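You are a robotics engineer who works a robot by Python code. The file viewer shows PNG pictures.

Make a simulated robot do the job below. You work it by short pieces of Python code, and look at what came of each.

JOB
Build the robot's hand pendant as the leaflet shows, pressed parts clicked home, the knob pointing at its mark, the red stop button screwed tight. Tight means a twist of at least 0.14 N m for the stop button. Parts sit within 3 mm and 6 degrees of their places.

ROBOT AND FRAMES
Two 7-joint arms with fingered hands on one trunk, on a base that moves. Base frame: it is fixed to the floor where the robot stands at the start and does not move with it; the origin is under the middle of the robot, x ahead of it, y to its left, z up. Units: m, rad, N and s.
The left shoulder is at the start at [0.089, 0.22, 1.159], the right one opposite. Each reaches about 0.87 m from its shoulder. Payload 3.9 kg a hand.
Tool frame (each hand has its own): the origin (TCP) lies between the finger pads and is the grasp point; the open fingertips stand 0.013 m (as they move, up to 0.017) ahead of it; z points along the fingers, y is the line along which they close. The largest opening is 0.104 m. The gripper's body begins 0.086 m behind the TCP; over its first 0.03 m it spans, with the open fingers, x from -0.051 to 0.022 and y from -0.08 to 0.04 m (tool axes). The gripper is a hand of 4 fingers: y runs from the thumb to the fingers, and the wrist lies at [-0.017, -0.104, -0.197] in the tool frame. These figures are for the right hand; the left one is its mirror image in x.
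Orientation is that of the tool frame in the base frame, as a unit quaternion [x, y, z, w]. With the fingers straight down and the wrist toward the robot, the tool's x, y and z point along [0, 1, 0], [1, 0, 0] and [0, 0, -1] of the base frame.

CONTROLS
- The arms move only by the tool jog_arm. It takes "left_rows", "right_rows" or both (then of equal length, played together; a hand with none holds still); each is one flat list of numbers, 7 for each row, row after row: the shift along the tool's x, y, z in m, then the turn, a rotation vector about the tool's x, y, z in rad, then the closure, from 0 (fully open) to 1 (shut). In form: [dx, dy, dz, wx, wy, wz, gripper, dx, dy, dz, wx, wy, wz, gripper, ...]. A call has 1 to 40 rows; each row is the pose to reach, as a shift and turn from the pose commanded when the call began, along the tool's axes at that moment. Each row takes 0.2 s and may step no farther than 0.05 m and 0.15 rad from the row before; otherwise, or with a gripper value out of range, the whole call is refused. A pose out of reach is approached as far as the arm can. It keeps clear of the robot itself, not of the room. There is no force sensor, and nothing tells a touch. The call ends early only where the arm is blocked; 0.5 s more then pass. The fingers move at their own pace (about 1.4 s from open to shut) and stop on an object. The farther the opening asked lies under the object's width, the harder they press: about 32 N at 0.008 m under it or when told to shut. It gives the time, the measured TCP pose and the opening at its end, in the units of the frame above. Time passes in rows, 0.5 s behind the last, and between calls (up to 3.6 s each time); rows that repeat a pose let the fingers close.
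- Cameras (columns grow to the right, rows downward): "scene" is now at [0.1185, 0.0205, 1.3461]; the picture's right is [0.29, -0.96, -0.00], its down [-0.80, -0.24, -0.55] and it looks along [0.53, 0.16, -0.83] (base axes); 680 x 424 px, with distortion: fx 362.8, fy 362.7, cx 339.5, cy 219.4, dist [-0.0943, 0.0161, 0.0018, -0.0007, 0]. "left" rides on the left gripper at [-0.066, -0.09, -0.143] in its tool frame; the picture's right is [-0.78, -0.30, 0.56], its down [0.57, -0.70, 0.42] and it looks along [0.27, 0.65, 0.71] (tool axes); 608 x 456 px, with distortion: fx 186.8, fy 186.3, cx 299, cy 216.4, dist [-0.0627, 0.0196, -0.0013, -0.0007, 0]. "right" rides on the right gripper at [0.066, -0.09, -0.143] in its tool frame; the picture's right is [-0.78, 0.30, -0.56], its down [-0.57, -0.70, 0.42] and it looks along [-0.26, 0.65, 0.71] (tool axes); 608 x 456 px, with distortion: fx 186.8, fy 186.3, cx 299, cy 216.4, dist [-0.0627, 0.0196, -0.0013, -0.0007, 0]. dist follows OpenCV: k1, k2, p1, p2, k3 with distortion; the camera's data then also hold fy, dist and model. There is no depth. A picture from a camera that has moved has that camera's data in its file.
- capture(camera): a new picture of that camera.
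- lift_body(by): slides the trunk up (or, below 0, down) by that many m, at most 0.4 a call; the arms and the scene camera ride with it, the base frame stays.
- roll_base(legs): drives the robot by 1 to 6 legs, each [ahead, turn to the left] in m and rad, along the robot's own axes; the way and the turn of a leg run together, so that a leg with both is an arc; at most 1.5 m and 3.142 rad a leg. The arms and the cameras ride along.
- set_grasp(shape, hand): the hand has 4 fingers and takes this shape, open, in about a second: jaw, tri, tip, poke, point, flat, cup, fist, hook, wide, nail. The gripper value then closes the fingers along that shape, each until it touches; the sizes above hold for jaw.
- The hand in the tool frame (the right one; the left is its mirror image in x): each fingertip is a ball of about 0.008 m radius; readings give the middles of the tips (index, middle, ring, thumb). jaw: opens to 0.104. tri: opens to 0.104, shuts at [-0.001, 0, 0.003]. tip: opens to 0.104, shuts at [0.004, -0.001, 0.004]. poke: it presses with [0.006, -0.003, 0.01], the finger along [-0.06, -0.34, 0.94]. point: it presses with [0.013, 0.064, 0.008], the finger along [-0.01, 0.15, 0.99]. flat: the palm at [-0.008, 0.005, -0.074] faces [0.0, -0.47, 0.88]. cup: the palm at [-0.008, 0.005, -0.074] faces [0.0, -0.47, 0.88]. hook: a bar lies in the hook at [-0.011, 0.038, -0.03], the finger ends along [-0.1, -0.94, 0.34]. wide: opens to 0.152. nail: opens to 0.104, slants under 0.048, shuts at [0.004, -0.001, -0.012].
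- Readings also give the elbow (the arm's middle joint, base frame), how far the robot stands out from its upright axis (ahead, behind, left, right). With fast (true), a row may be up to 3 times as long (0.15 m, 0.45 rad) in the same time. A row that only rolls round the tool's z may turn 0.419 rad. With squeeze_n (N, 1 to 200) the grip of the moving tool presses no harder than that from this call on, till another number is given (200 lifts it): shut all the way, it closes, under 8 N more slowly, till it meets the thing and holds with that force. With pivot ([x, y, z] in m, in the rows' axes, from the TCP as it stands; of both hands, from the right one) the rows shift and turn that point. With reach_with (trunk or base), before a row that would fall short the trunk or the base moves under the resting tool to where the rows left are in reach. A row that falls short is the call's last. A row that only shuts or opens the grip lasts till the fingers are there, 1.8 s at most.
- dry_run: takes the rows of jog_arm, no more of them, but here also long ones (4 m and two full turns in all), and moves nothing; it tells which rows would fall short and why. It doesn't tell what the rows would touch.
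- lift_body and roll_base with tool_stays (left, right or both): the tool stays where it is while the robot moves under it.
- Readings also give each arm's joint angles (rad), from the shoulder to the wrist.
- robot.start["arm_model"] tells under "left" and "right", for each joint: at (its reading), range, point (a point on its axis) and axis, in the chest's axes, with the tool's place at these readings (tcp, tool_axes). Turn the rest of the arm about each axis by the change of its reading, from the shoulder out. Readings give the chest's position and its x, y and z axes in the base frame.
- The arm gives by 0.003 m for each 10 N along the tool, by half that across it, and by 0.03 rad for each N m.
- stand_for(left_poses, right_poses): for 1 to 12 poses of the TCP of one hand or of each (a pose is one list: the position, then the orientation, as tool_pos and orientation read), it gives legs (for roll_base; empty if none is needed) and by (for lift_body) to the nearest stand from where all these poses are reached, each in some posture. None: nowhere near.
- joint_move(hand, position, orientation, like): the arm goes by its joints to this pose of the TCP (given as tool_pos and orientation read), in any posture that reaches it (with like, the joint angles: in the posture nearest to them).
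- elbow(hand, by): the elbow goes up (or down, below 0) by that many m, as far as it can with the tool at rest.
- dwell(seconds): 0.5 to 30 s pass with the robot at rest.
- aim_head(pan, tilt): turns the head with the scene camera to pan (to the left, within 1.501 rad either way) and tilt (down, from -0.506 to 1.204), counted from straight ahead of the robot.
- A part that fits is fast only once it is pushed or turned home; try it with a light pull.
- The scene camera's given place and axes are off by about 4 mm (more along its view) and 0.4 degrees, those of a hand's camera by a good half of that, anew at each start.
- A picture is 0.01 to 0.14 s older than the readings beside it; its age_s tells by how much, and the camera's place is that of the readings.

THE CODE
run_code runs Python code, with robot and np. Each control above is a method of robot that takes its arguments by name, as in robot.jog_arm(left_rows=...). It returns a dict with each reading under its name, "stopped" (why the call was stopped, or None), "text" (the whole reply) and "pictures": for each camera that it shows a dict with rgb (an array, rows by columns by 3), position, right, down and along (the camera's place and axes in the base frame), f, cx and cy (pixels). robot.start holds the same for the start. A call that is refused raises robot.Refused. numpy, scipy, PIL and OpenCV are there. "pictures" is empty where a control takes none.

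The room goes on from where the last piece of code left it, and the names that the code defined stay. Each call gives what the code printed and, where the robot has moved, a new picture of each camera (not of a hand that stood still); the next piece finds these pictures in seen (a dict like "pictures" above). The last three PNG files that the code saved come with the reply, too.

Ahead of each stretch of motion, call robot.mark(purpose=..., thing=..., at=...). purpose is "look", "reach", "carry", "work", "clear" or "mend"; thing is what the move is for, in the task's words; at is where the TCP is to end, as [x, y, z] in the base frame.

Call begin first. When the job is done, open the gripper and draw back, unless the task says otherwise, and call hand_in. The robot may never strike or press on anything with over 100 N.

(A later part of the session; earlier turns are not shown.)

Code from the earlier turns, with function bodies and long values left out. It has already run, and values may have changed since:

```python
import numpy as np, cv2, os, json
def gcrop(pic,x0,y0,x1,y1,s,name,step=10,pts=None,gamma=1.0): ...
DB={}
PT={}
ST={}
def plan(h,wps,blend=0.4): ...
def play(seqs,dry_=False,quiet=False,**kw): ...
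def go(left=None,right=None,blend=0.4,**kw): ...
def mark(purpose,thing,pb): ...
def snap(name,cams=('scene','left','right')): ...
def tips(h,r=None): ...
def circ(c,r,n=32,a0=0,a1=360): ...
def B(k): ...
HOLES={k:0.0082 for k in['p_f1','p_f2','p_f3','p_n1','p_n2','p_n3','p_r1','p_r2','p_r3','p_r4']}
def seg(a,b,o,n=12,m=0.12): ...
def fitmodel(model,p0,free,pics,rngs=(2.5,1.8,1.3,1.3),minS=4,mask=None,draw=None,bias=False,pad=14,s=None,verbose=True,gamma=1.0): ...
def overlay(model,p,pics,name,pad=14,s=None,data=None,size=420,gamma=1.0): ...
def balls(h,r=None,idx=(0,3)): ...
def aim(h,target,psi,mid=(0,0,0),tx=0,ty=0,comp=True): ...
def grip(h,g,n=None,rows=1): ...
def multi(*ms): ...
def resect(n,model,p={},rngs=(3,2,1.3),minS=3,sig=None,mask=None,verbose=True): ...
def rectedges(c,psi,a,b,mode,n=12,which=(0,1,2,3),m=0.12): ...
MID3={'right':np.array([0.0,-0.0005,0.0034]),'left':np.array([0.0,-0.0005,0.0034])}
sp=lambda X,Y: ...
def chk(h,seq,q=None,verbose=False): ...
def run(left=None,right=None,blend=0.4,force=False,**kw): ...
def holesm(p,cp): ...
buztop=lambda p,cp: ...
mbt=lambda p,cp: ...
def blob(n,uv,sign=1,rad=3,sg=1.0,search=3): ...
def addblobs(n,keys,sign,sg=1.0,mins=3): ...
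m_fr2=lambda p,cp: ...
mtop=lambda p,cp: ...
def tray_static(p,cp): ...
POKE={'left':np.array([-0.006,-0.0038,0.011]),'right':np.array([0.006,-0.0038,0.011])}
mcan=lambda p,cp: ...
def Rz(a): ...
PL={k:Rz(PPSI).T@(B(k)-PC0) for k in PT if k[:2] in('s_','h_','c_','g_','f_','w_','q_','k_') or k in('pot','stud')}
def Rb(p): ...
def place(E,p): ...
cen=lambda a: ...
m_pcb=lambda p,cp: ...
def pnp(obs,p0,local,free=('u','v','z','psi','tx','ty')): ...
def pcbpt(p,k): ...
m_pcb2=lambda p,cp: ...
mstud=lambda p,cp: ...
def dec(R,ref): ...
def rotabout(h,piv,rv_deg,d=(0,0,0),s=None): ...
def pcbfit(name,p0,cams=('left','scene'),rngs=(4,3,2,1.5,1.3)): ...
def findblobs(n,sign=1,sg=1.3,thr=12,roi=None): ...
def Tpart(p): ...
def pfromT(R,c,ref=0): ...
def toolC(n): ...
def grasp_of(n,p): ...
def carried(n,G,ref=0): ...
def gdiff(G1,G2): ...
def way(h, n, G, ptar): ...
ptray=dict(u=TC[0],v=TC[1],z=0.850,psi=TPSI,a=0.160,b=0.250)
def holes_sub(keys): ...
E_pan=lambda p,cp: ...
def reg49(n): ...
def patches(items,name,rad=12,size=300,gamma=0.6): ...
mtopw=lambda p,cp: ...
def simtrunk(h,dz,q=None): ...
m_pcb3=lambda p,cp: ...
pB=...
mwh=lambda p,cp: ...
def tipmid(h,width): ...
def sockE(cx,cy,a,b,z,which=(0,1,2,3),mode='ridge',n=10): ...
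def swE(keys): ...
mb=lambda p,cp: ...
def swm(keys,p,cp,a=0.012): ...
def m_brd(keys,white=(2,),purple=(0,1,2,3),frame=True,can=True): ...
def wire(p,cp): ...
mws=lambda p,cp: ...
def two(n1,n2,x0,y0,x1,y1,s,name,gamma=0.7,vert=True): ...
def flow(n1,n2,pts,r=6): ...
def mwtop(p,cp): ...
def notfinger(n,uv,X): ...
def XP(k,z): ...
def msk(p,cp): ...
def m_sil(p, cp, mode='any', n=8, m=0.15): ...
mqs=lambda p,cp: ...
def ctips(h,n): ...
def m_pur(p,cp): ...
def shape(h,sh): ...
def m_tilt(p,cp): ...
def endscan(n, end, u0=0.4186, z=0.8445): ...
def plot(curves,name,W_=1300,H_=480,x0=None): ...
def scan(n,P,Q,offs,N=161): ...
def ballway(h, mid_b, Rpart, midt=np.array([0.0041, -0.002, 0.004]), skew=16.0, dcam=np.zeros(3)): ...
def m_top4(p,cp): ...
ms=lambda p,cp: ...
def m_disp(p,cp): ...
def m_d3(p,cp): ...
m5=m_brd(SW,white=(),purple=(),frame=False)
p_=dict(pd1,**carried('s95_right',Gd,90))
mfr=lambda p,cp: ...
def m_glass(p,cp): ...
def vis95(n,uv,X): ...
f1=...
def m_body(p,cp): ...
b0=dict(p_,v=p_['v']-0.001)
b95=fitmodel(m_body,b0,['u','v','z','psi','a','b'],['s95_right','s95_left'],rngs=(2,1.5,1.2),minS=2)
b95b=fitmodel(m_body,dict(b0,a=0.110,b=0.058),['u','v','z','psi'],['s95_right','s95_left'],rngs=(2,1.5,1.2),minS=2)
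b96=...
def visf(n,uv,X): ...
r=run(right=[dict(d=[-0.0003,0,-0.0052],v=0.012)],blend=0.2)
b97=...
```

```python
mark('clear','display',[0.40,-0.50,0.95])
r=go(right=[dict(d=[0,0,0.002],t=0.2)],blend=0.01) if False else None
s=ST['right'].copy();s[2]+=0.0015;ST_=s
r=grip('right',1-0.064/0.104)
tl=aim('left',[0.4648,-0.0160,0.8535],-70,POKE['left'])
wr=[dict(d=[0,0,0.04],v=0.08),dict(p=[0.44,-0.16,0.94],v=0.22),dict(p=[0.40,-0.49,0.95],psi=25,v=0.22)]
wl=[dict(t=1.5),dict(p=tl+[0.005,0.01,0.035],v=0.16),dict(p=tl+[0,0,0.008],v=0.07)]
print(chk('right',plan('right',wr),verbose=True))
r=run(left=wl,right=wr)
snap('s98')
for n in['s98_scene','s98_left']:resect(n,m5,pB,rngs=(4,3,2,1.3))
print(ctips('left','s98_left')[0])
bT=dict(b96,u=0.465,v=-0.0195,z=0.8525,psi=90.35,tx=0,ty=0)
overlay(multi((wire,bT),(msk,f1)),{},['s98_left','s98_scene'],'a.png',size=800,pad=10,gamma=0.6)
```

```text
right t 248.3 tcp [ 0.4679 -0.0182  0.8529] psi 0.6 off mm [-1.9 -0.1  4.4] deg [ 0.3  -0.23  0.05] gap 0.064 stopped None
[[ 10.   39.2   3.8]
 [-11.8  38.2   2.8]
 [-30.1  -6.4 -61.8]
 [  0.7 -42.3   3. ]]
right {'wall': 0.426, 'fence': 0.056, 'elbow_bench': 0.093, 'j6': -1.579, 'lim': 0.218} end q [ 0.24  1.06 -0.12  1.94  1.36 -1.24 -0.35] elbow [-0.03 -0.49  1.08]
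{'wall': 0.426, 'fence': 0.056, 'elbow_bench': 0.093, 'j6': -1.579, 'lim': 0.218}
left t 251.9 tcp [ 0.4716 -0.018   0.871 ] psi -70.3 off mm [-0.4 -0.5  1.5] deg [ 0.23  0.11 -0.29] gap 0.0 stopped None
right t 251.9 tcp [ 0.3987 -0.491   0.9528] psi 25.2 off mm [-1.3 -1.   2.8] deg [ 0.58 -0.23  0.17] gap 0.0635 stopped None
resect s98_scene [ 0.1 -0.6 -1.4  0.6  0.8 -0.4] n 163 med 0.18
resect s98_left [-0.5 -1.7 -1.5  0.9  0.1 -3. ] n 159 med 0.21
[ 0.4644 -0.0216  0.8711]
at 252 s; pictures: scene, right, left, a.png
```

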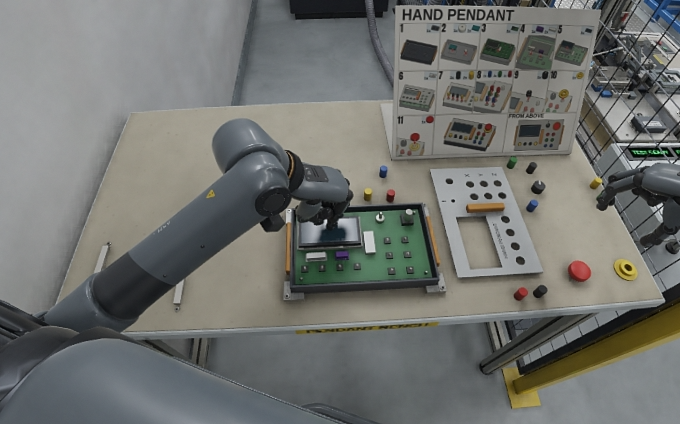

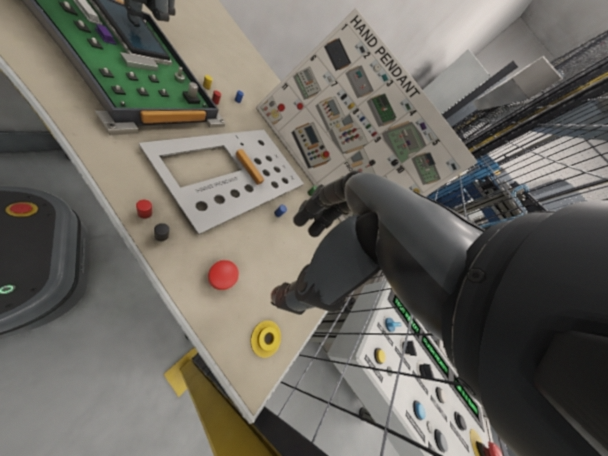

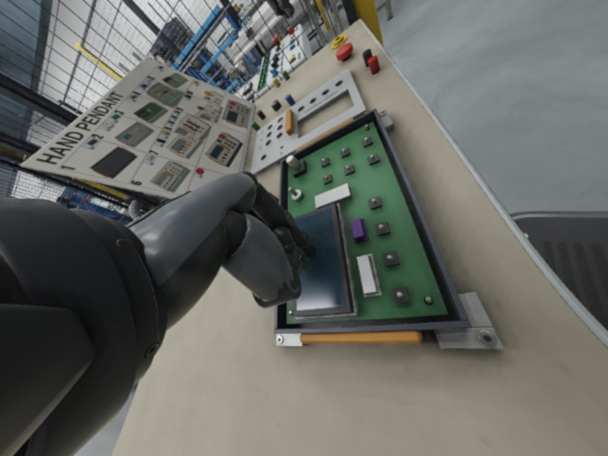

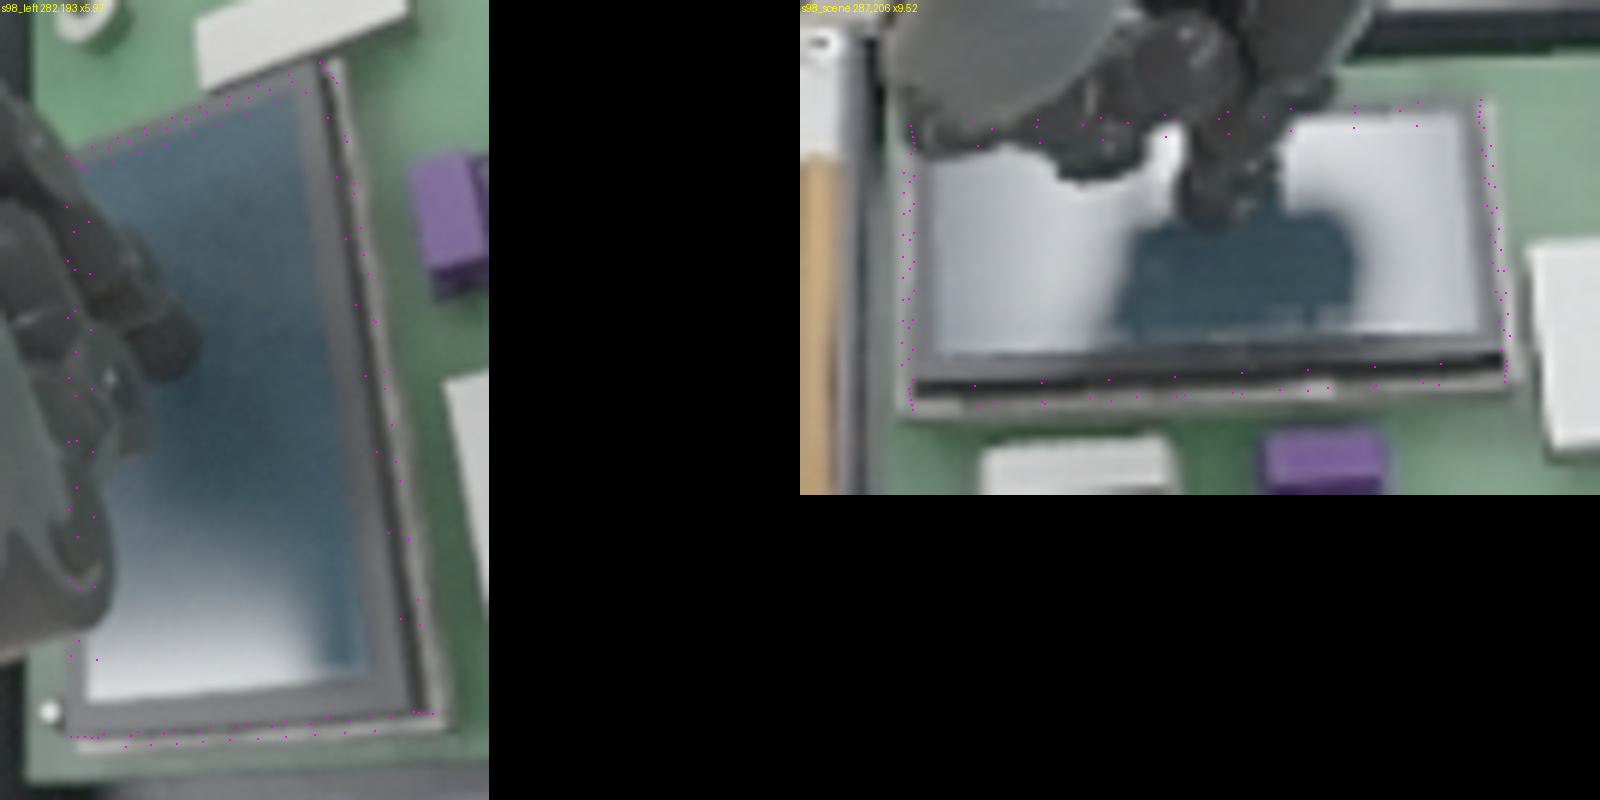

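```python
mark('work','display',ST['left'][:3]+[0,0,-0.018])
r=run(left=[dict(d=[0.0003,0.002,-0.006],v=0.03),dict(d=[0,0,-0.0125],v=0.015)],blend=0.2)
snap('s99',['scene','left'])
for n in['s99_scene','s99_left']:resect(n,m5,pB,rngs=(4,3,2,1.3))
print(ctips('left','s99_left')[0])
def m_b2(p,cp):
    R=Rb(p);c=np.array([p['u'],p['v'],p['z']]);a,b=p['a']/2,p['b']/2;V=lambda i,j,k=0:c+R@np.array([i*a,j*b,-k*p['h']])
    return [seg(V(-0.95,1),V(0.95,1),R[:,1],30,0)+('-',)]
for n in['s98_left','s99_left','s98_scene','s99_scene']:fitmodel(m_b2,bT,['z'],[n],rngs=(2,1.5,1.2),minS=2)
overlay(multi((wire,bT),(msk,f1)),{},['s99_left','s99_scene'],'a.png',size=800,pad=10,gamma=0.6)
```

```text
left t 253.4 tcp [ 0.4732 -0.0193  0.8646] psi -70.3 off mm [ 0.8 -3.8 13.6] deg [-0.46 -0.22 -0.29] gap 0.0 stopped None
resect s99_scene [ 0.1 -0.4 -2.2  0.8  0.5 -2.9] n 151 med 0.20
resect s99_left [-0.3 -0.4 -1.7  0.5 -0.  -2.9] n 158 med 0.19
[ 0.4645 -0.0185  0.8639]
{'u': 465.0, 'v': -19.5, 'z': 854.3, 'psi': 90.35, 'a': 110.0, 'b': 58.0, 'h': 7.8, 'tx': 0.0, 'ty': 0.0} med 0.18 n [30]
{'u': 465.0, 'v': -19.5, 'z': 854.5, 'psi': 90.35, 'a': 110.0, 'b': 58.0, 'h': 7.8, 'tx': 0.0, 'ty': 0.0} med 0.10 n [30]
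{'u': 465.0, 'v': -19.5, 'z': 855.0, 'psi': 90.35, 'a': 110.0, 'b': 58.0, 'h': 7.8, 'tx': 0.0, 'ty': 0.0} med 0.10 n [30]
{'u': 465.0, 'v': -19.5, 'z': 854.7, 'psi': 90.35, 'a': 110.0, 'b': 58.0, 'h': 7.8, 'tx': 0.0, 'ty': 0.0} med 0.10 n [30]
at 253 s; pictures: scene, left, a.png
```

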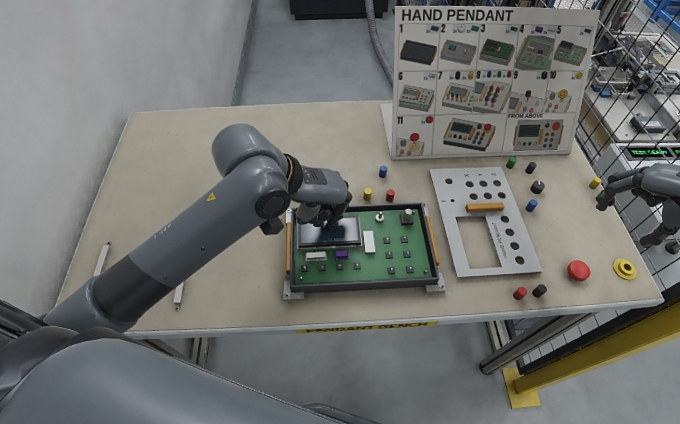

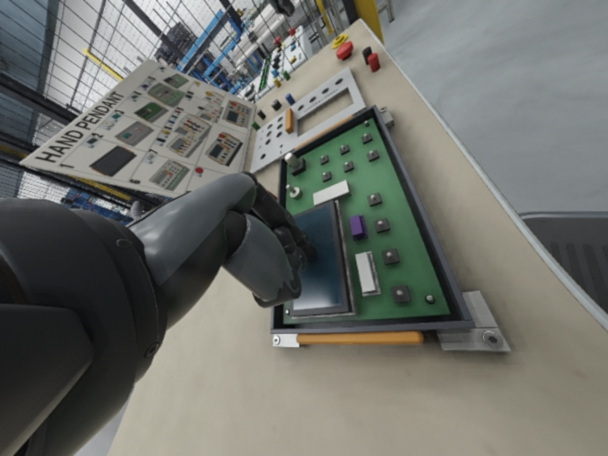

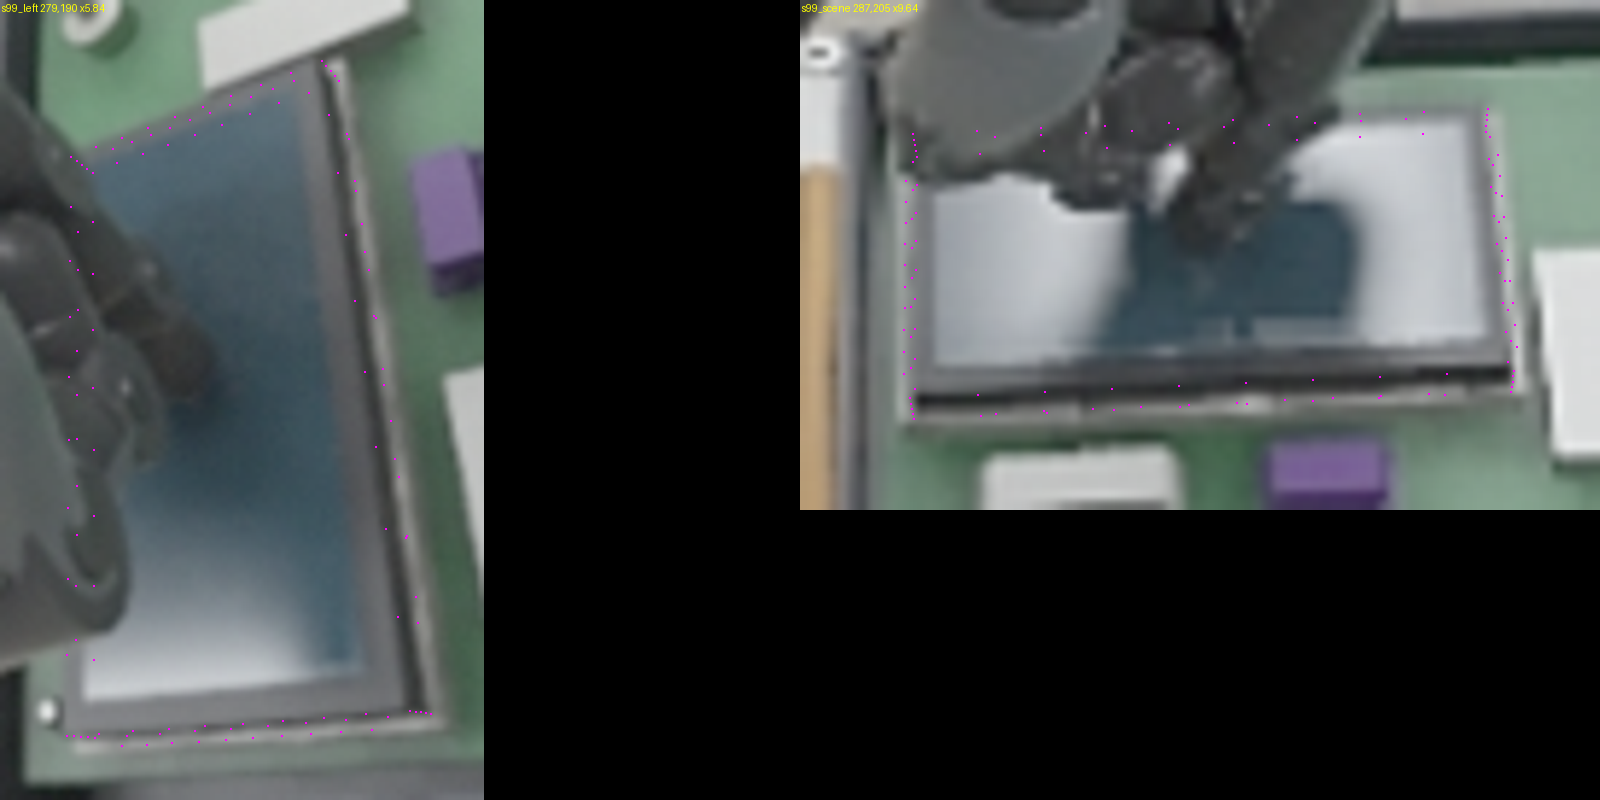

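```python
for k in sorted(PT):
    if k.startswith('p_'):print(k,np.round(B(k)*1e3,1))
ph0=dict(u=0.515,v=-0.335,z=0.840,psi=90,a=0.07,b=0.012,h=0.012)
overlay(wire,ph0,['s78_right','s66_right','s58_right','s98_scene','s98_left','s98_right'],'a.png',size=520,pad=14,gamma=0.8)
print(ptray)
```

```text
p_c1 [ 623.4 -237.2  827.9]
p_c2 [ 624.5 -397.1  828.1]
p_c3 [ 374.8 -398.4  828.1]
p_c4 [ 373.5 -239.6  828. ]
p_f1 [ 579.1 -313.4  828. ]
p_f2 [ 579.2 -343.4  828. ]
p_f3 [ 579.6 -373.3  828. ]
p_knob [ 538.6 -267.7  828.1]
p_n1 [ 547.  -313.7  828. ]
p_n2 [ 547.3 -343.6  828. ]
p_n3 [ 547.5 -373.6  828. ]
p_r1 [ 489.4 -362.1  828. ]
p_r2 [ 459.4 -362.3  828. ]
p_r3 [ 429.4 -362.5  828. ]
p_r4 [ 399.5 -362.9  827.9]
p_stop [ 588.7 -271.3  828.1]
{'u': np.float64(0.4416), 'v': np.float64(-0.0755), 'z': 0.85, 'psi': 0.33, 'a': 0.16, 'b': 0.25}
at 253 s; pictures: a.png
```

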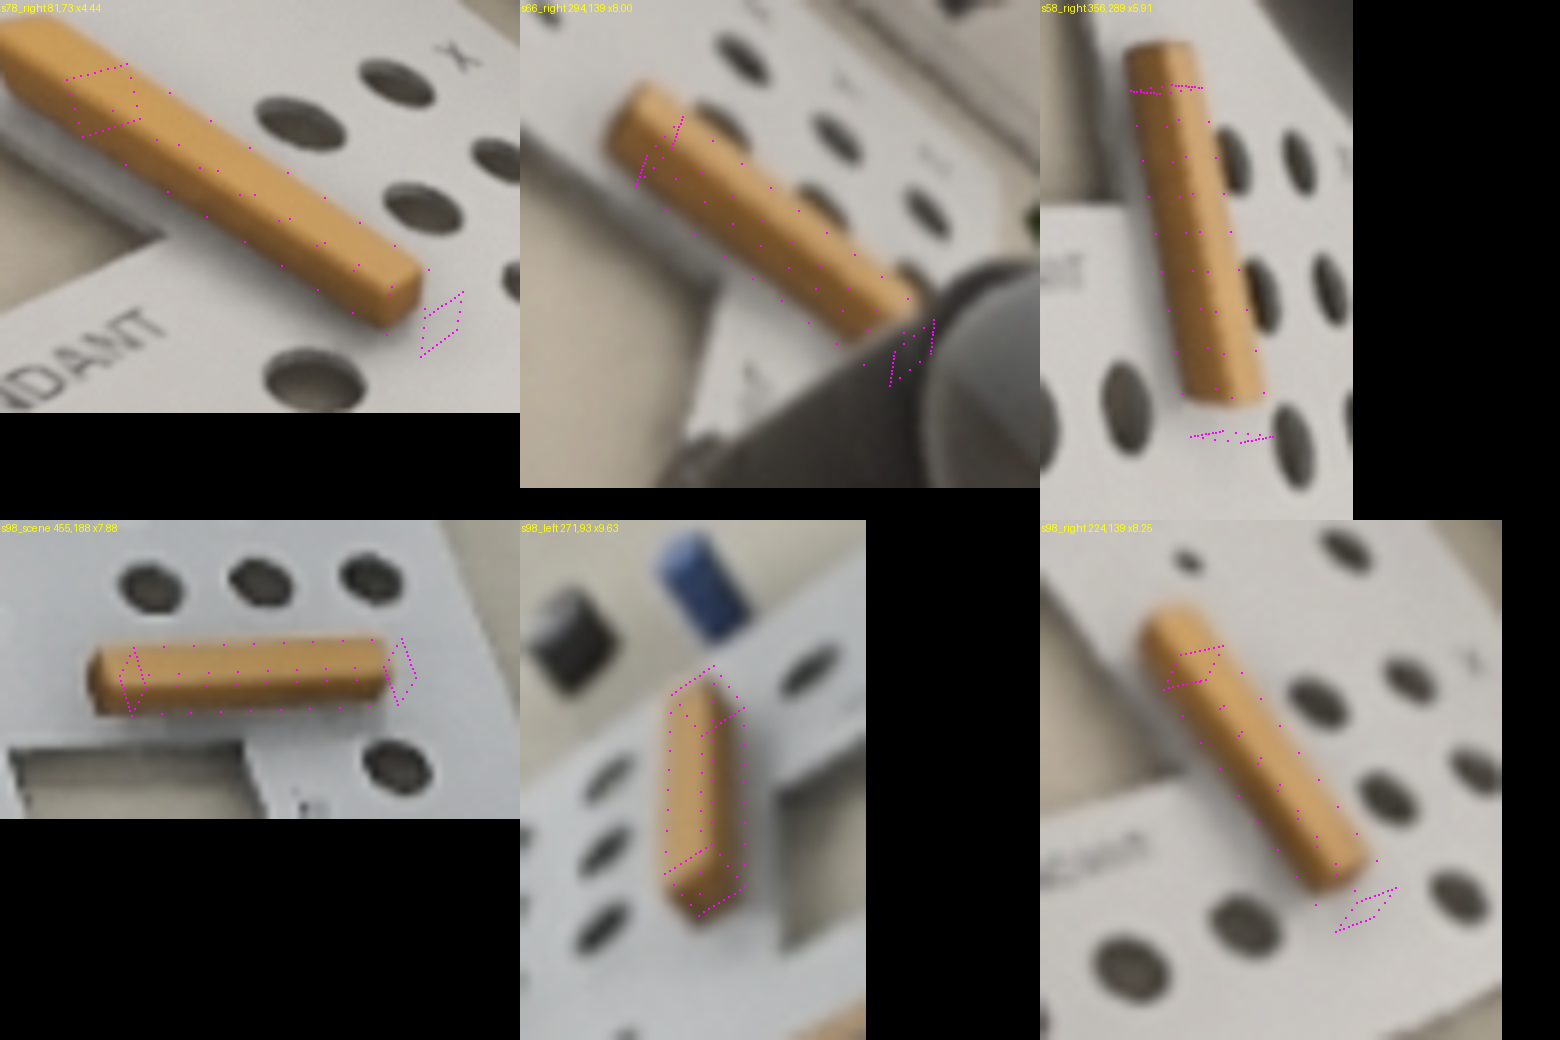

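```python
print(HOLES)
PP=['s78_right','s92_right','s66_right','s58_right','s69_right','s98_scene','s98_left','s98_right']
for n in PP:resect(n,holesm,rngs=(3,2,1.3))
ph=fitmodel(lambda p,cp:m_sil(p,cp,mode=(-0.6,0,0.8)),dict(ph0,v=-0.327,psi=90.45),['u','v','z','a','b','h'],['s78_right','s92_right','s58_right','s98_scene','s98_left','s98_right'],rngs=(3,2,1.3))
pwin=fitmodel(lambda p,cp:rectedges([p['u'],p['v'],p['z']],p['psi'],p['a'],p['b'],'any',n=16,m=0.1),dict(u=0.444,v=-0.294,z=0.828,psi=0.45,a=0.112,b=0.060),['u','v','a','b'],['s98_scene','s98_right','s98_left'],rngs=(4,2.5,1.3),draw='a.png')
gcrop(DB['s67_right'],235,110,345,245,7,'b.png',gamma=0.6)
gcrop(DB['s92_right'],0,200,160,320,7,'c.png',gamma=0.6)
```

```text
{'p_f1': 0.0082, 'p_f2': 0.0082, 'p_f3': 0.0082, 'p_n1': 0.0082, 'p_n2': 0.0082, 'p_n3': 0.0082, 'p_r1': 0.0082, 'p_r2': 0.0082, 'p_r3': 0.0082, 'p_r4': 0.0082, 'p_stop': 0.0075, 'p_knob': 0.0038}
resect s78_right [ 0.2 -0.4  0.1 -2.9  0.3  0.2] n 187 med 0.10
resect s92_right [-0.1 -0.9 -0.3 -2.9 -0.2 -0.3] n 181 med 0.10
resect s66_right [-0.9  0.4 -0.  -0.2 -0.2 -0.4] n 121 med 0.21
resect s58_right [-0.2 -1.   0.1  1.4  1.2 -0.2] n 181 med 0.11
resect s69_right [ 0.2  0.8 -0.  -0.4  0.6 -1.6] n 136 med 0.29
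resect s98_scene [-0.  -0.   0.1  0.5  0.   0.6] n 192 med 0.10
resect s98_left [ 0.2  0.  -1.1  0.8  0.6 -1.1] n 192 med 0.20
resect s98_right [ 0.4  0.2  0.2 -0.5  0.4 -0.3] n 192 med 0.20
{'u': 514.1, 'v': -325.4, 'z': 841.3, 'psi': 90.45, 'a': 73.2, 'b': 11.9, 'h': 12.4} med 0.10 n [48, 48, 46, 48, 48, 48]
{'u': 443.7, 'v': -294.4, 'z': 828.0, 'psi': 0.45, 'a': 111.7, 'b': 60.0} med 0.10 n [64, 64, 64]
at 253 s; pictures: a.png, b.png, c.png
```

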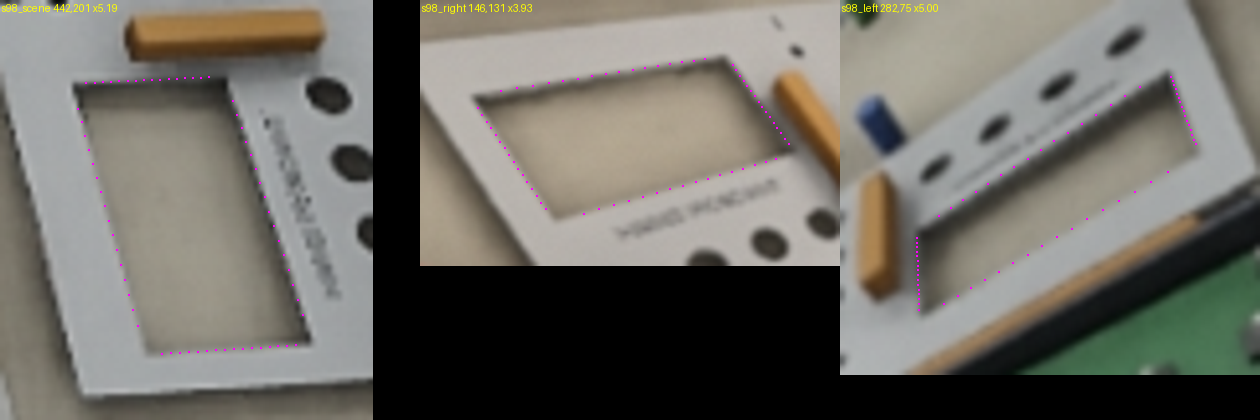

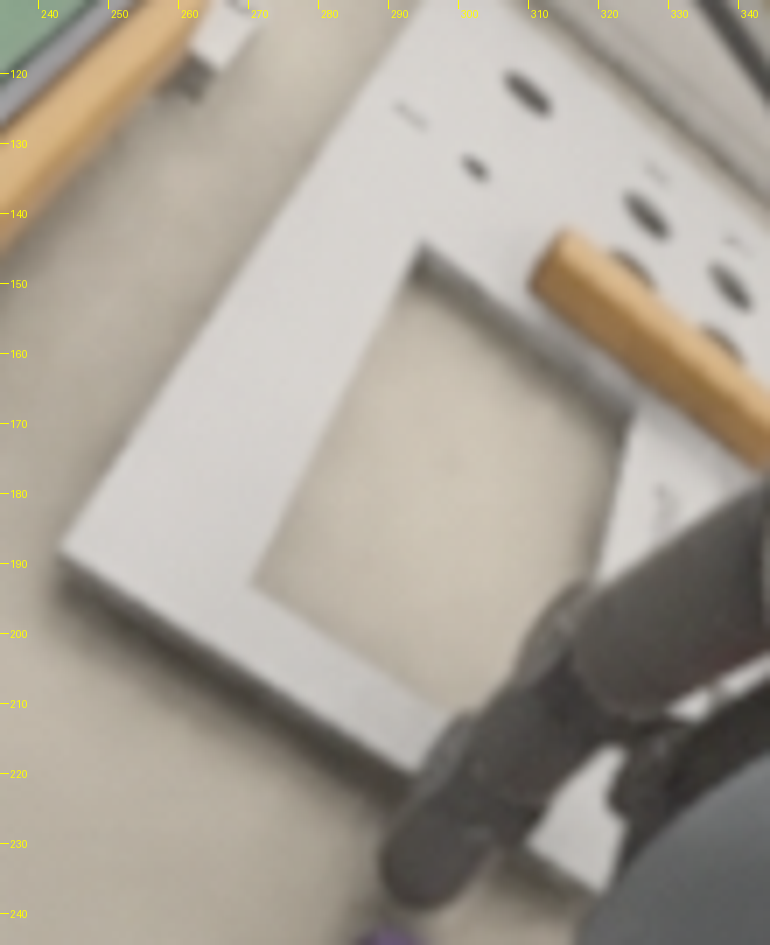

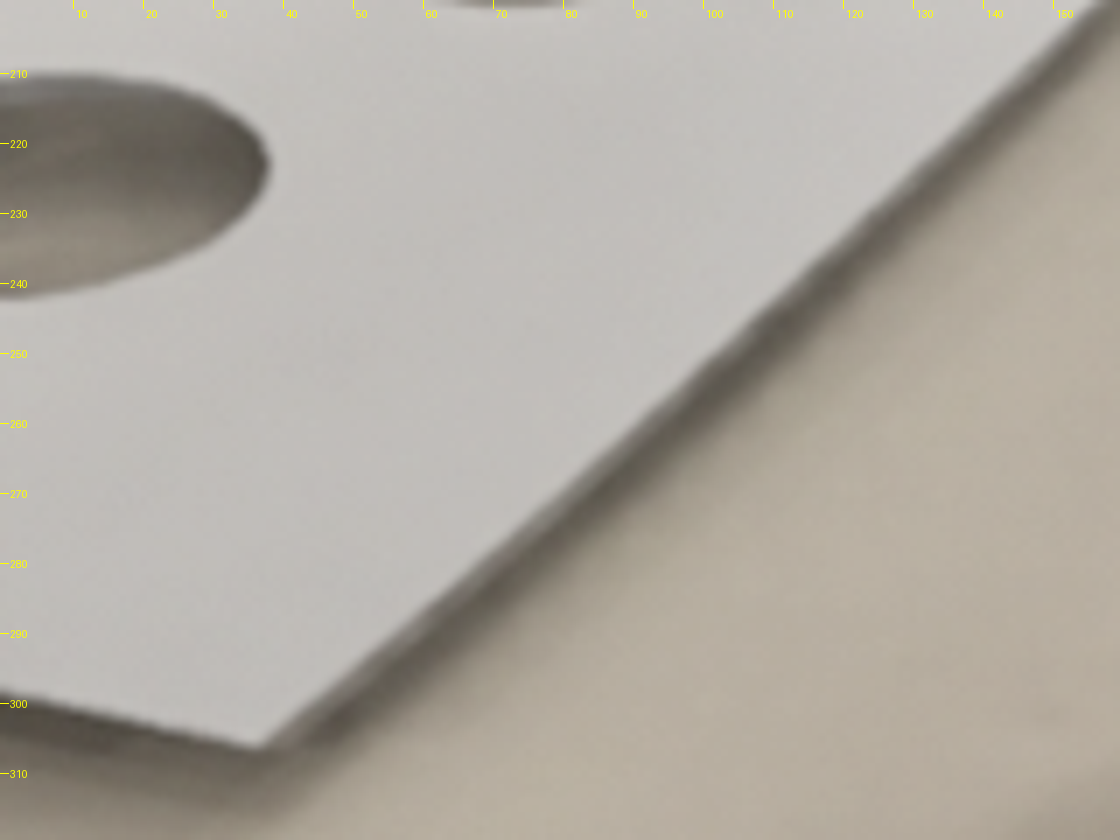

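```python
cP=np.array([0.4990,-0.3181]);aP=np.radians(90.45)
def ploc(X):
    d=np.array(X[:2])-cP;return np.array([d@[np.cos(aP),np.sin(aP)],d@[-np.sin(aP),np.cos(aP)]])
PH={k:ploc(B(k)) for k in HOLES}
for k in PH:print(k,np.round(PH[k]*1e3,1),np.round(PL.get({'p_stop':'stud','p_knob':'pot'}.get(k,'s_'+k[2:]))[:2]*1e3,1))
print('win',ploc([pwin['u'],pwin['v']]),'handle',ploc([ph['u'],ph['v']]))
th=aim('left',[0.5141,-0.3230,0.828+0.0100],0.45,MID3['left']);print(th)
wl=[dict(d=[0,0,0.045],v=0.08)]
wl2=[dict(p=[0.50,-0.25,0.915],psi=-5,v=0.2),dict(p=th+[0,0,0.03],psi=0.45),dict(p=th)]
wl3=[dict(z=0.91),dict(p=[0.436,-0.09,0.91],psi=-89.6),dict(z=0.862)]
s=plan('left',wl+wl2);chk('left',s,verbose=True);print(play({'left':s},dry_=True)[:400])
s=plan('left',wl+wl2+wl3);chk('left',s,verbose=True);print(play({'left':s[::2]},dry_=True)[:400])
```

```text
p_f1 [  4.  -80.1] [  3.8 -80.5]
p_f2 [-25.9 -80. ] [-26.  -80.4]
p_f3 [-55.9 -80.1] [-55.9 -80.2]
p_n1 [  4.1 -48.1] [  3.8 -48.1]
p_n2 [-25.9 -48.1] [-26.  -48.2]
p_n3 [-55.9 -48.1] [-55.9 -48.2]
p_r1 [-43.9   9.9] [-43.8   9.7]
p_r2 [-43.9  39.9] [-43.9  39.8]
p_r3 [-43.9  69.9] [-44.   70.1]
p_r4 [-44.   99.9] [-43.9 100.4]
p_stop [ 46.1 -90. ] [ 46.6 -89.9]
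p_knob [ 50.1 -40. ] [ 50.6 -39.7]
win [0.0241 0.0551] handle [-0.0075 -0.015 ]
[ 0.5149 -0.323   0.8384]
left {'wall': 0.092, 'fence': 0.238, 'elbow_bench': 0.017, 'j6': -1.704, 'lim': 0.176} end q [ 0.74 -0.21 -0.81  1.04 -0.22 -1.5   1.39] elbow [0.28 0.01 1.01]
every row is in reach
left fingertips at the last pose, as now bent (base frame): [[0.596, -0.12, 0.837], [0.589, -0.104, 0.886], [0.578, -0.088, 0.894], [0.594, -0.12, 0.88]]
left {'wall': 0.092, 'fence': 0.238, 'elbow_bench': 0.016, 'j6': -1.708, 'lim': 0.175} end q [ 0.14  0.6  -0.51  2.22  0.86 -1.34 -0.34] elbow [0.26 0.3  0.97]
every row is in reach
left fingertips at the last pose, as now bent (base frame): [[0.43, 0.075, 0.861], [0.447, 0.082, 0.91], [0.463, 0.093, 0.918], [0.431, 0.077, 0.904]]
at 253 s; pictures: scene
```

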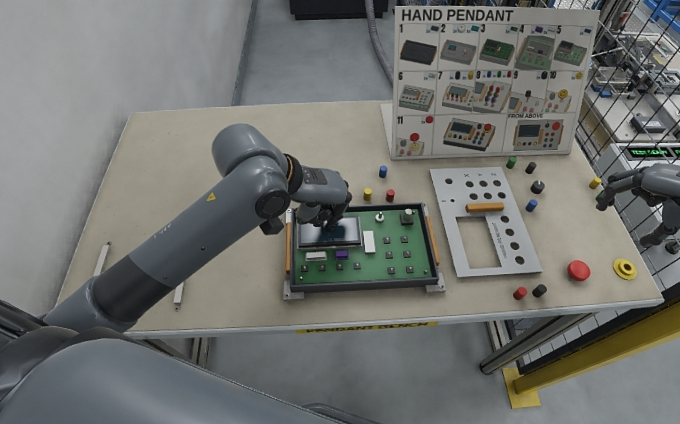

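```python
mark('reach','front panel',th)
r=run(left=[dict(d=[0,0,0.012],v=0.04),dict(d=[0.003,-0.01,0.045],v=0.1)])
shape('left','tri')
wl2=[dict(p=[0.505,-0.27,0.905],psi=-3,v=0.2,g=1-0.03/0.104),dict(p=th+[0,0,0.03],psi=0.45,v=0.12),dict(p=th+[0,0,0.012],v=0.06)]
r=run(left=wl2,squeeze_n=18)
print(np.array(r['left_fingertips'])*1e3)
snap('s100')
for n in['s100_left','s100_right','s100_scene']:resect(n,holesm,rngs=(3,2,1.3))
print(ctips('left','s100_left'),tips('left'))
overlay(multi((wire,ph),(balls('left',idx=(0,1,3)),{})),{},['s100_left','s100_right','s100_scene'],'a.png',size=520,pad=14,gamma=0.7)
```

```text
left t 255.1 tcp [ 0.4748 -0.0256  0.9099] psi -70.3 off mm [-0.5 -0.1  1.9] deg [ 0.12  0.23 -0.29] gap 0.0 stopped None
tri [[-11.8, 57.4, 3.6], [10.7, 55.5, 4.1], [30.0, -7.2, -54.4], [0.1, -56.8, 2.3]]
left t 259.4 tcp [ 0.514  -0.3238  0.8521] psi 0.4 off mm [-0.9 -0.8  1.7] deg [ 0.15  0.38 -0.09] gap 0.0302 stopped None
[[ -9.8  22.3   4.3]
 [ 11.2  22.6   2.9]
 [ 30.   -7.2 -54.4]
 [  0.4 -23.3   2.9]]
resect s100_left [0.3 1.6 0.4 2.3 0.4 1.1] n 142 med 0.14
resect s100_right [ 0.2 -0.1  0.8 -0.4  0.1  0.5] n 152 med 0.20
resect s100_scene [-0.1 -0.   0.1  0.4  0.2  0.7] n 111 med 0.13
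[[ 0.5356 -0.3329  0.8463]
 [ 0.5358 -0.3119  0.8477]
 [ 0.5062 -0.2933  0.9051]
 [ 0.49   -0.3229  0.8479]] [[ 0.5363 -0.3334  0.8476]
 [ 0.5365 -0.3124  0.8491]
 [ 0.507  -0.294   0.9066]
 [ 0.4907 -0.3235  0.8494]]
at 259 s; pictures: scene, left, a.png
```

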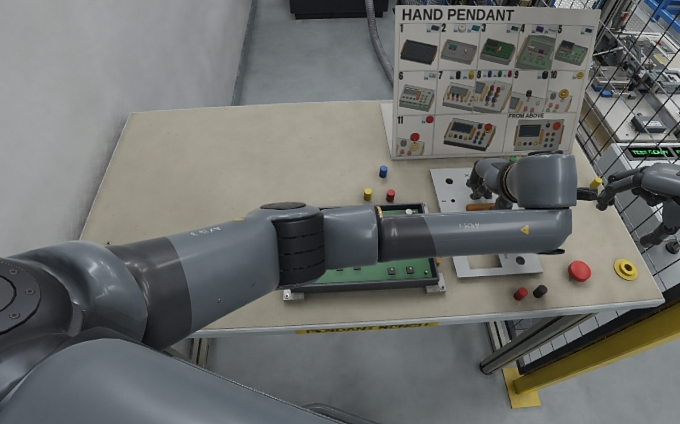

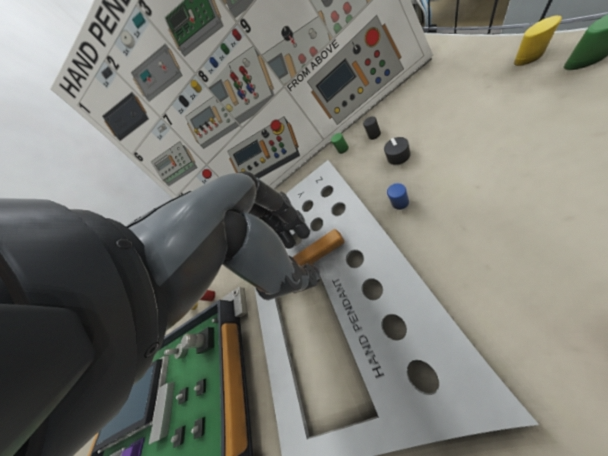

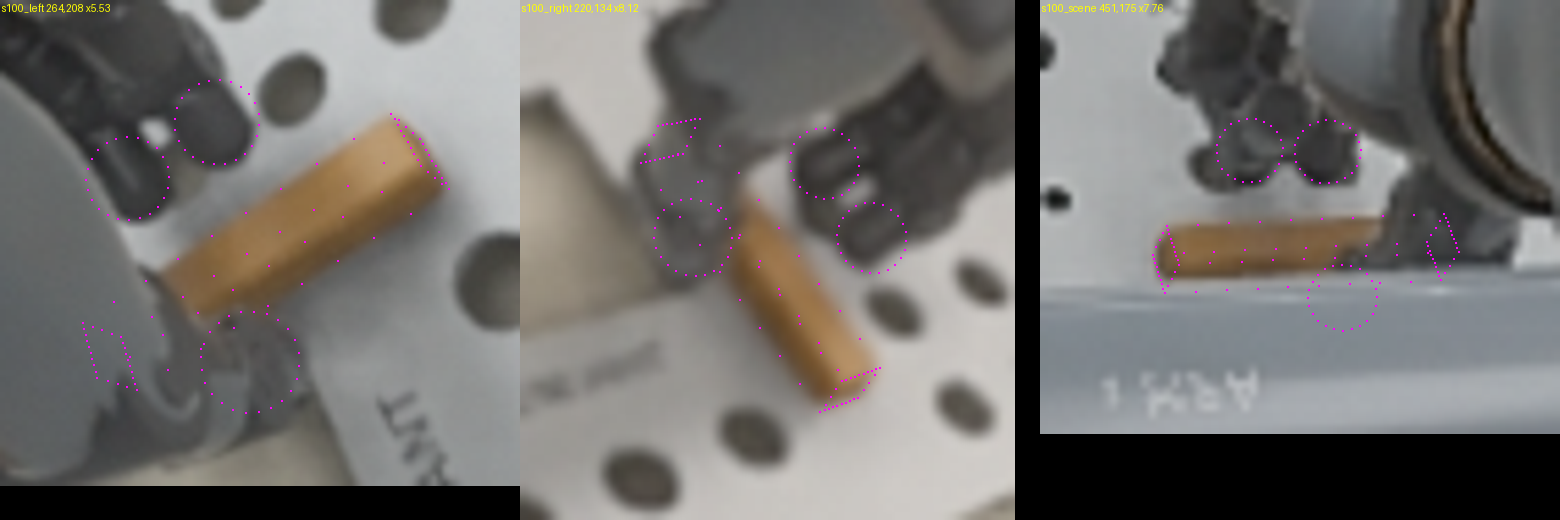

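```python
r=run(left=[dict(d=[0.0018,0.0003,-0.0102],v=0.025)],blend=0.2)
r=grip('left',1,n=18,rows=8)
snap('s101')
pPl=dict(u=cP[0],v=cP[1],z=0.828,psi=90.45,tx=0,ty=0)
WINc=ploc([pwin['u'],pwin['v']])
E_holes=[circ(np.r_[PH[k],0],r_,16)+('+',) for k,r_ in HOLES.items()]
E_win=rectedges([WINc[0],WINc[1],0],0,0.060,0.1118,'any',n=14,m=0.1)
E_pout=rectedges([0,0,0],0,0.160,0.250,'any',n=20,m=0.05)
m_pan=lambda p,cp:place(E_holes+E_win,p)
m_pano=lambda p,cp:place(E_holes+E_win+E_pout,p)
def bright(n,uv,X,thr=70):
    from scipy.ndimage import maximum_filter
    im=DB[n]['rgb'].astype(float);g=im.mean(2);ok=(g>thr)&(np.abs(im[...,0]-im[...,2])<22)
    mf=maximum_filter(ok,5);return mf[np.clip(uv[:,1].round().astype(int),0,g.shape[0]-1),np.clip(uv[:,0].round().astype(int),0,g.shape[1]-1)]
p101=fitmodel(m_pano,pPl,['u','v','z','psi','tx','ty'],['s101_left'],rngs=(3,2,1.3),mask=bright)
p101r=fitmodel(m_pano,pPl,['u','v','z','psi','tx','ty'],['s101_right'],rngs=(3,2,1.3),mask=bright)
p100=fitmodel(m_pano,pPl,['u','v','z','psi','tx','ty'],['s100_left'],rngs=(3,2,1.3),mask=bright)
overlay(m_pano,p101,['s101_left','s101_right'],'a.png',size=750,gamma=0.8);print(tips('left'))
```

```text
left t 260.4 tcp [ 0.5145 -0.3229  0.8416] psi 0.4 off mm [-2.2 -0.2  1.4] deg [ 0.15  0.38 -0.09] gap 0.0306 stopped None
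left t 262.5 tcp [ 0.5146 -0.3229  0.8415] psi 0.4 off mm [-2.1 -0.2  1.3] deg [ 0.12  0.22 -0.09] gap 0.0104 stopped None
[[ -7.7  12.5   4.2]
 [ 11.2  12.1   3.1]
 [ 30.5  -6.8 -61.2]
 [  0.4 -12.9   1.6]]
{'u': 499.3, 'v': -318.5, 'z': 827.7, 'psi': 90.53, 'tx': 0.22, 'ty': -0.11} med 0.10 n [227]
{'u': 498.7, 'v': -318.1, 'z': 828.8, 'psi': 90.53, 'tx': 0.27, 'ty': -0.24} med 0.11 n [253]
{'u': 499.1, 'v': -318.0, 'z': 828.0, 'psi': 90.38, 'tx': 0.06, 'ty': -0.03} med 0.11 n [234]
[[ 0.5271 -0.3305  0.8372]
 [ 0.5266 -0.3116  0.8384]
 [ 0.5078 -0.2926  0.9028]
 [ 0.5016 -0.3226  0.84  ]]
at 263 s; pictures: scene, left, a.png
```

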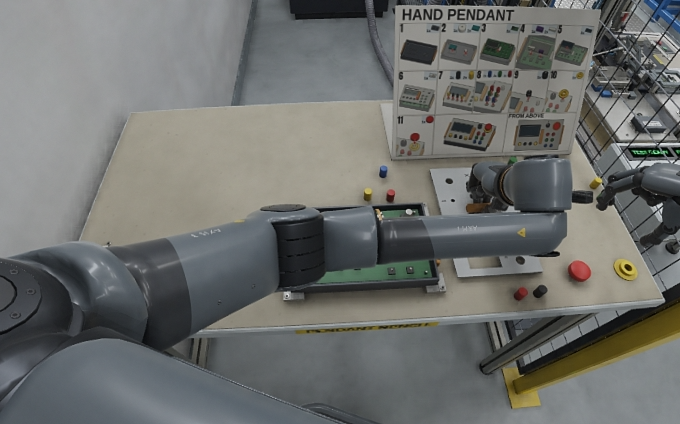

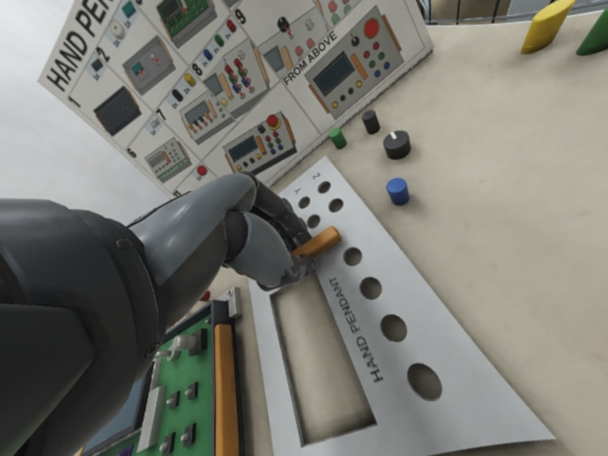

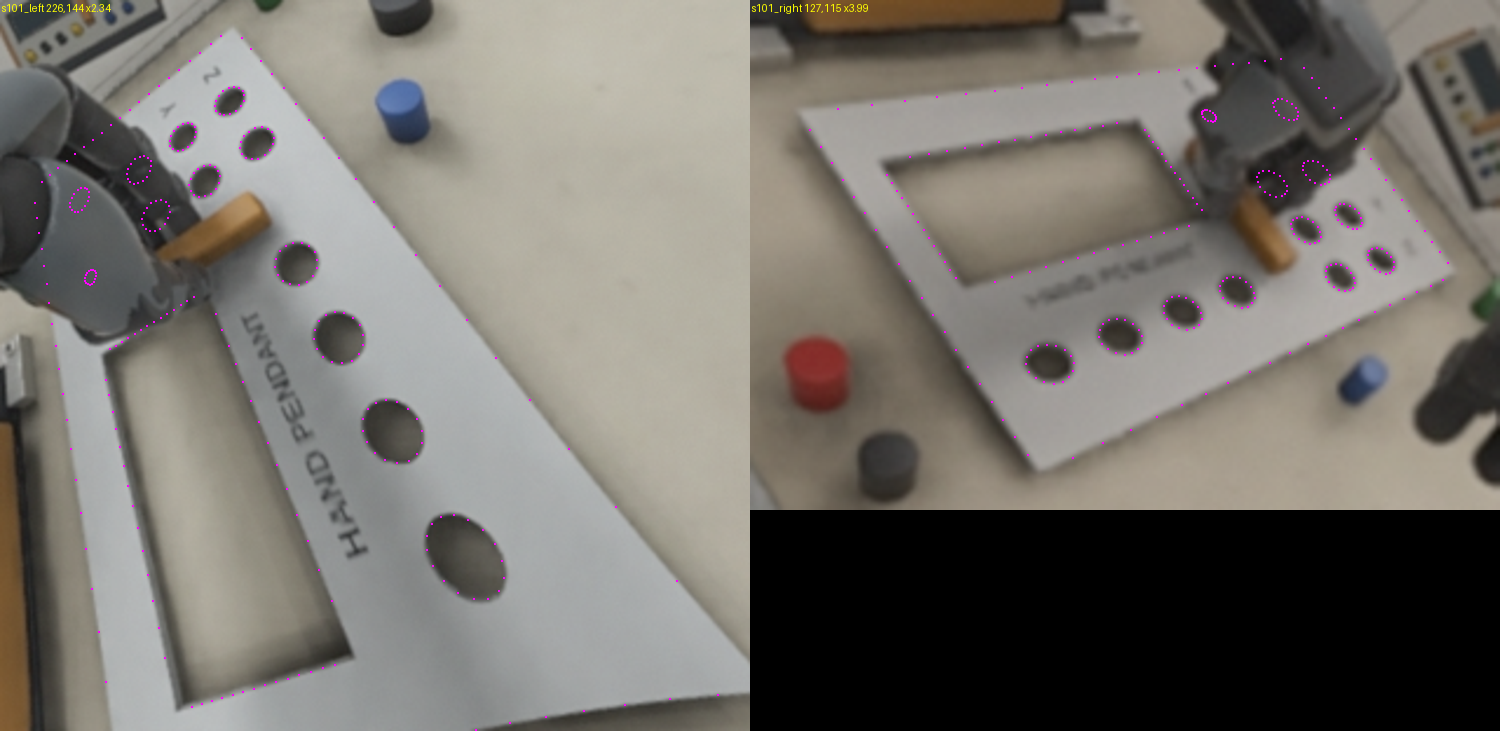

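```python
Gp0=grasp_of('s101_left',p101)
mark('carry','front panel',[0.434,-0.090,0.868])
r=run(left=[dict(d=[0,0,0.016],v=0.025)],blend=0.2);print(np.array(r['left_fingertips'])*1e3)
snap('s102')
pc_=carried('s102_left',Gp0,90);print(pc_)
p102=fitmodel(m_pano,pc_,['u','v','z','psi','tx','ty'],['s102_left'],rngs=(4,3,2,1.3),mask=bright)
p102r=fitmodel(m_pano,p102,['u','v','z','psi','tx','ty'],['s102_right'],rngs=(3,2,1.3),mask=bright)
Gp=grasp_of('s102_left',p102);print(gdiff(Gp0,Gp))
overlay(m_pano,p102,['s102_left','s102_right'],'a.png',size=750,gamma=0.8)
```

```text
left t 264.0 tcp [ 0.516  -0.3215  0.8574] psi 0.4 off mm [-0.7  1.2  1.2] deg [ 0.06  0.32 -0.09] gap 0.0103 stopped None
[[ -7.7  12.5   4.2]
 [ 11.2  12.1   3.1]
 [ 30.1  -5.4 -63.5]
 [  0.4 -12.9   1.6]]
{'u': np.float64(0.50057076143087), 'v': np.float64(-0.3172603677703439), 'z': np.float64(0.8442214367762586), 'psi': np.float64(90.59498716113461), 'tx': np.float64(0.22340812417665762), 'ty': np.float64(-0.012447493514528448)}
{'u': 500.6, 'v': -317.4, 'z': 844.4, 'psi': 91.17, 'tx': 1.1, 'ty': 0.45} med 0.19 n [224]
{'u': 498.8, 'v': -317.4, 'z': 845.2, 'psi': 91.03, 'tx': 1.2, 'ty': 0.42} med 0.28 n [255]
(array([-0.1, -0. , -0.2]), array([ 0.45,  0.88, -0.58]))
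at 264 s; pictures: scene, left, a.png
```

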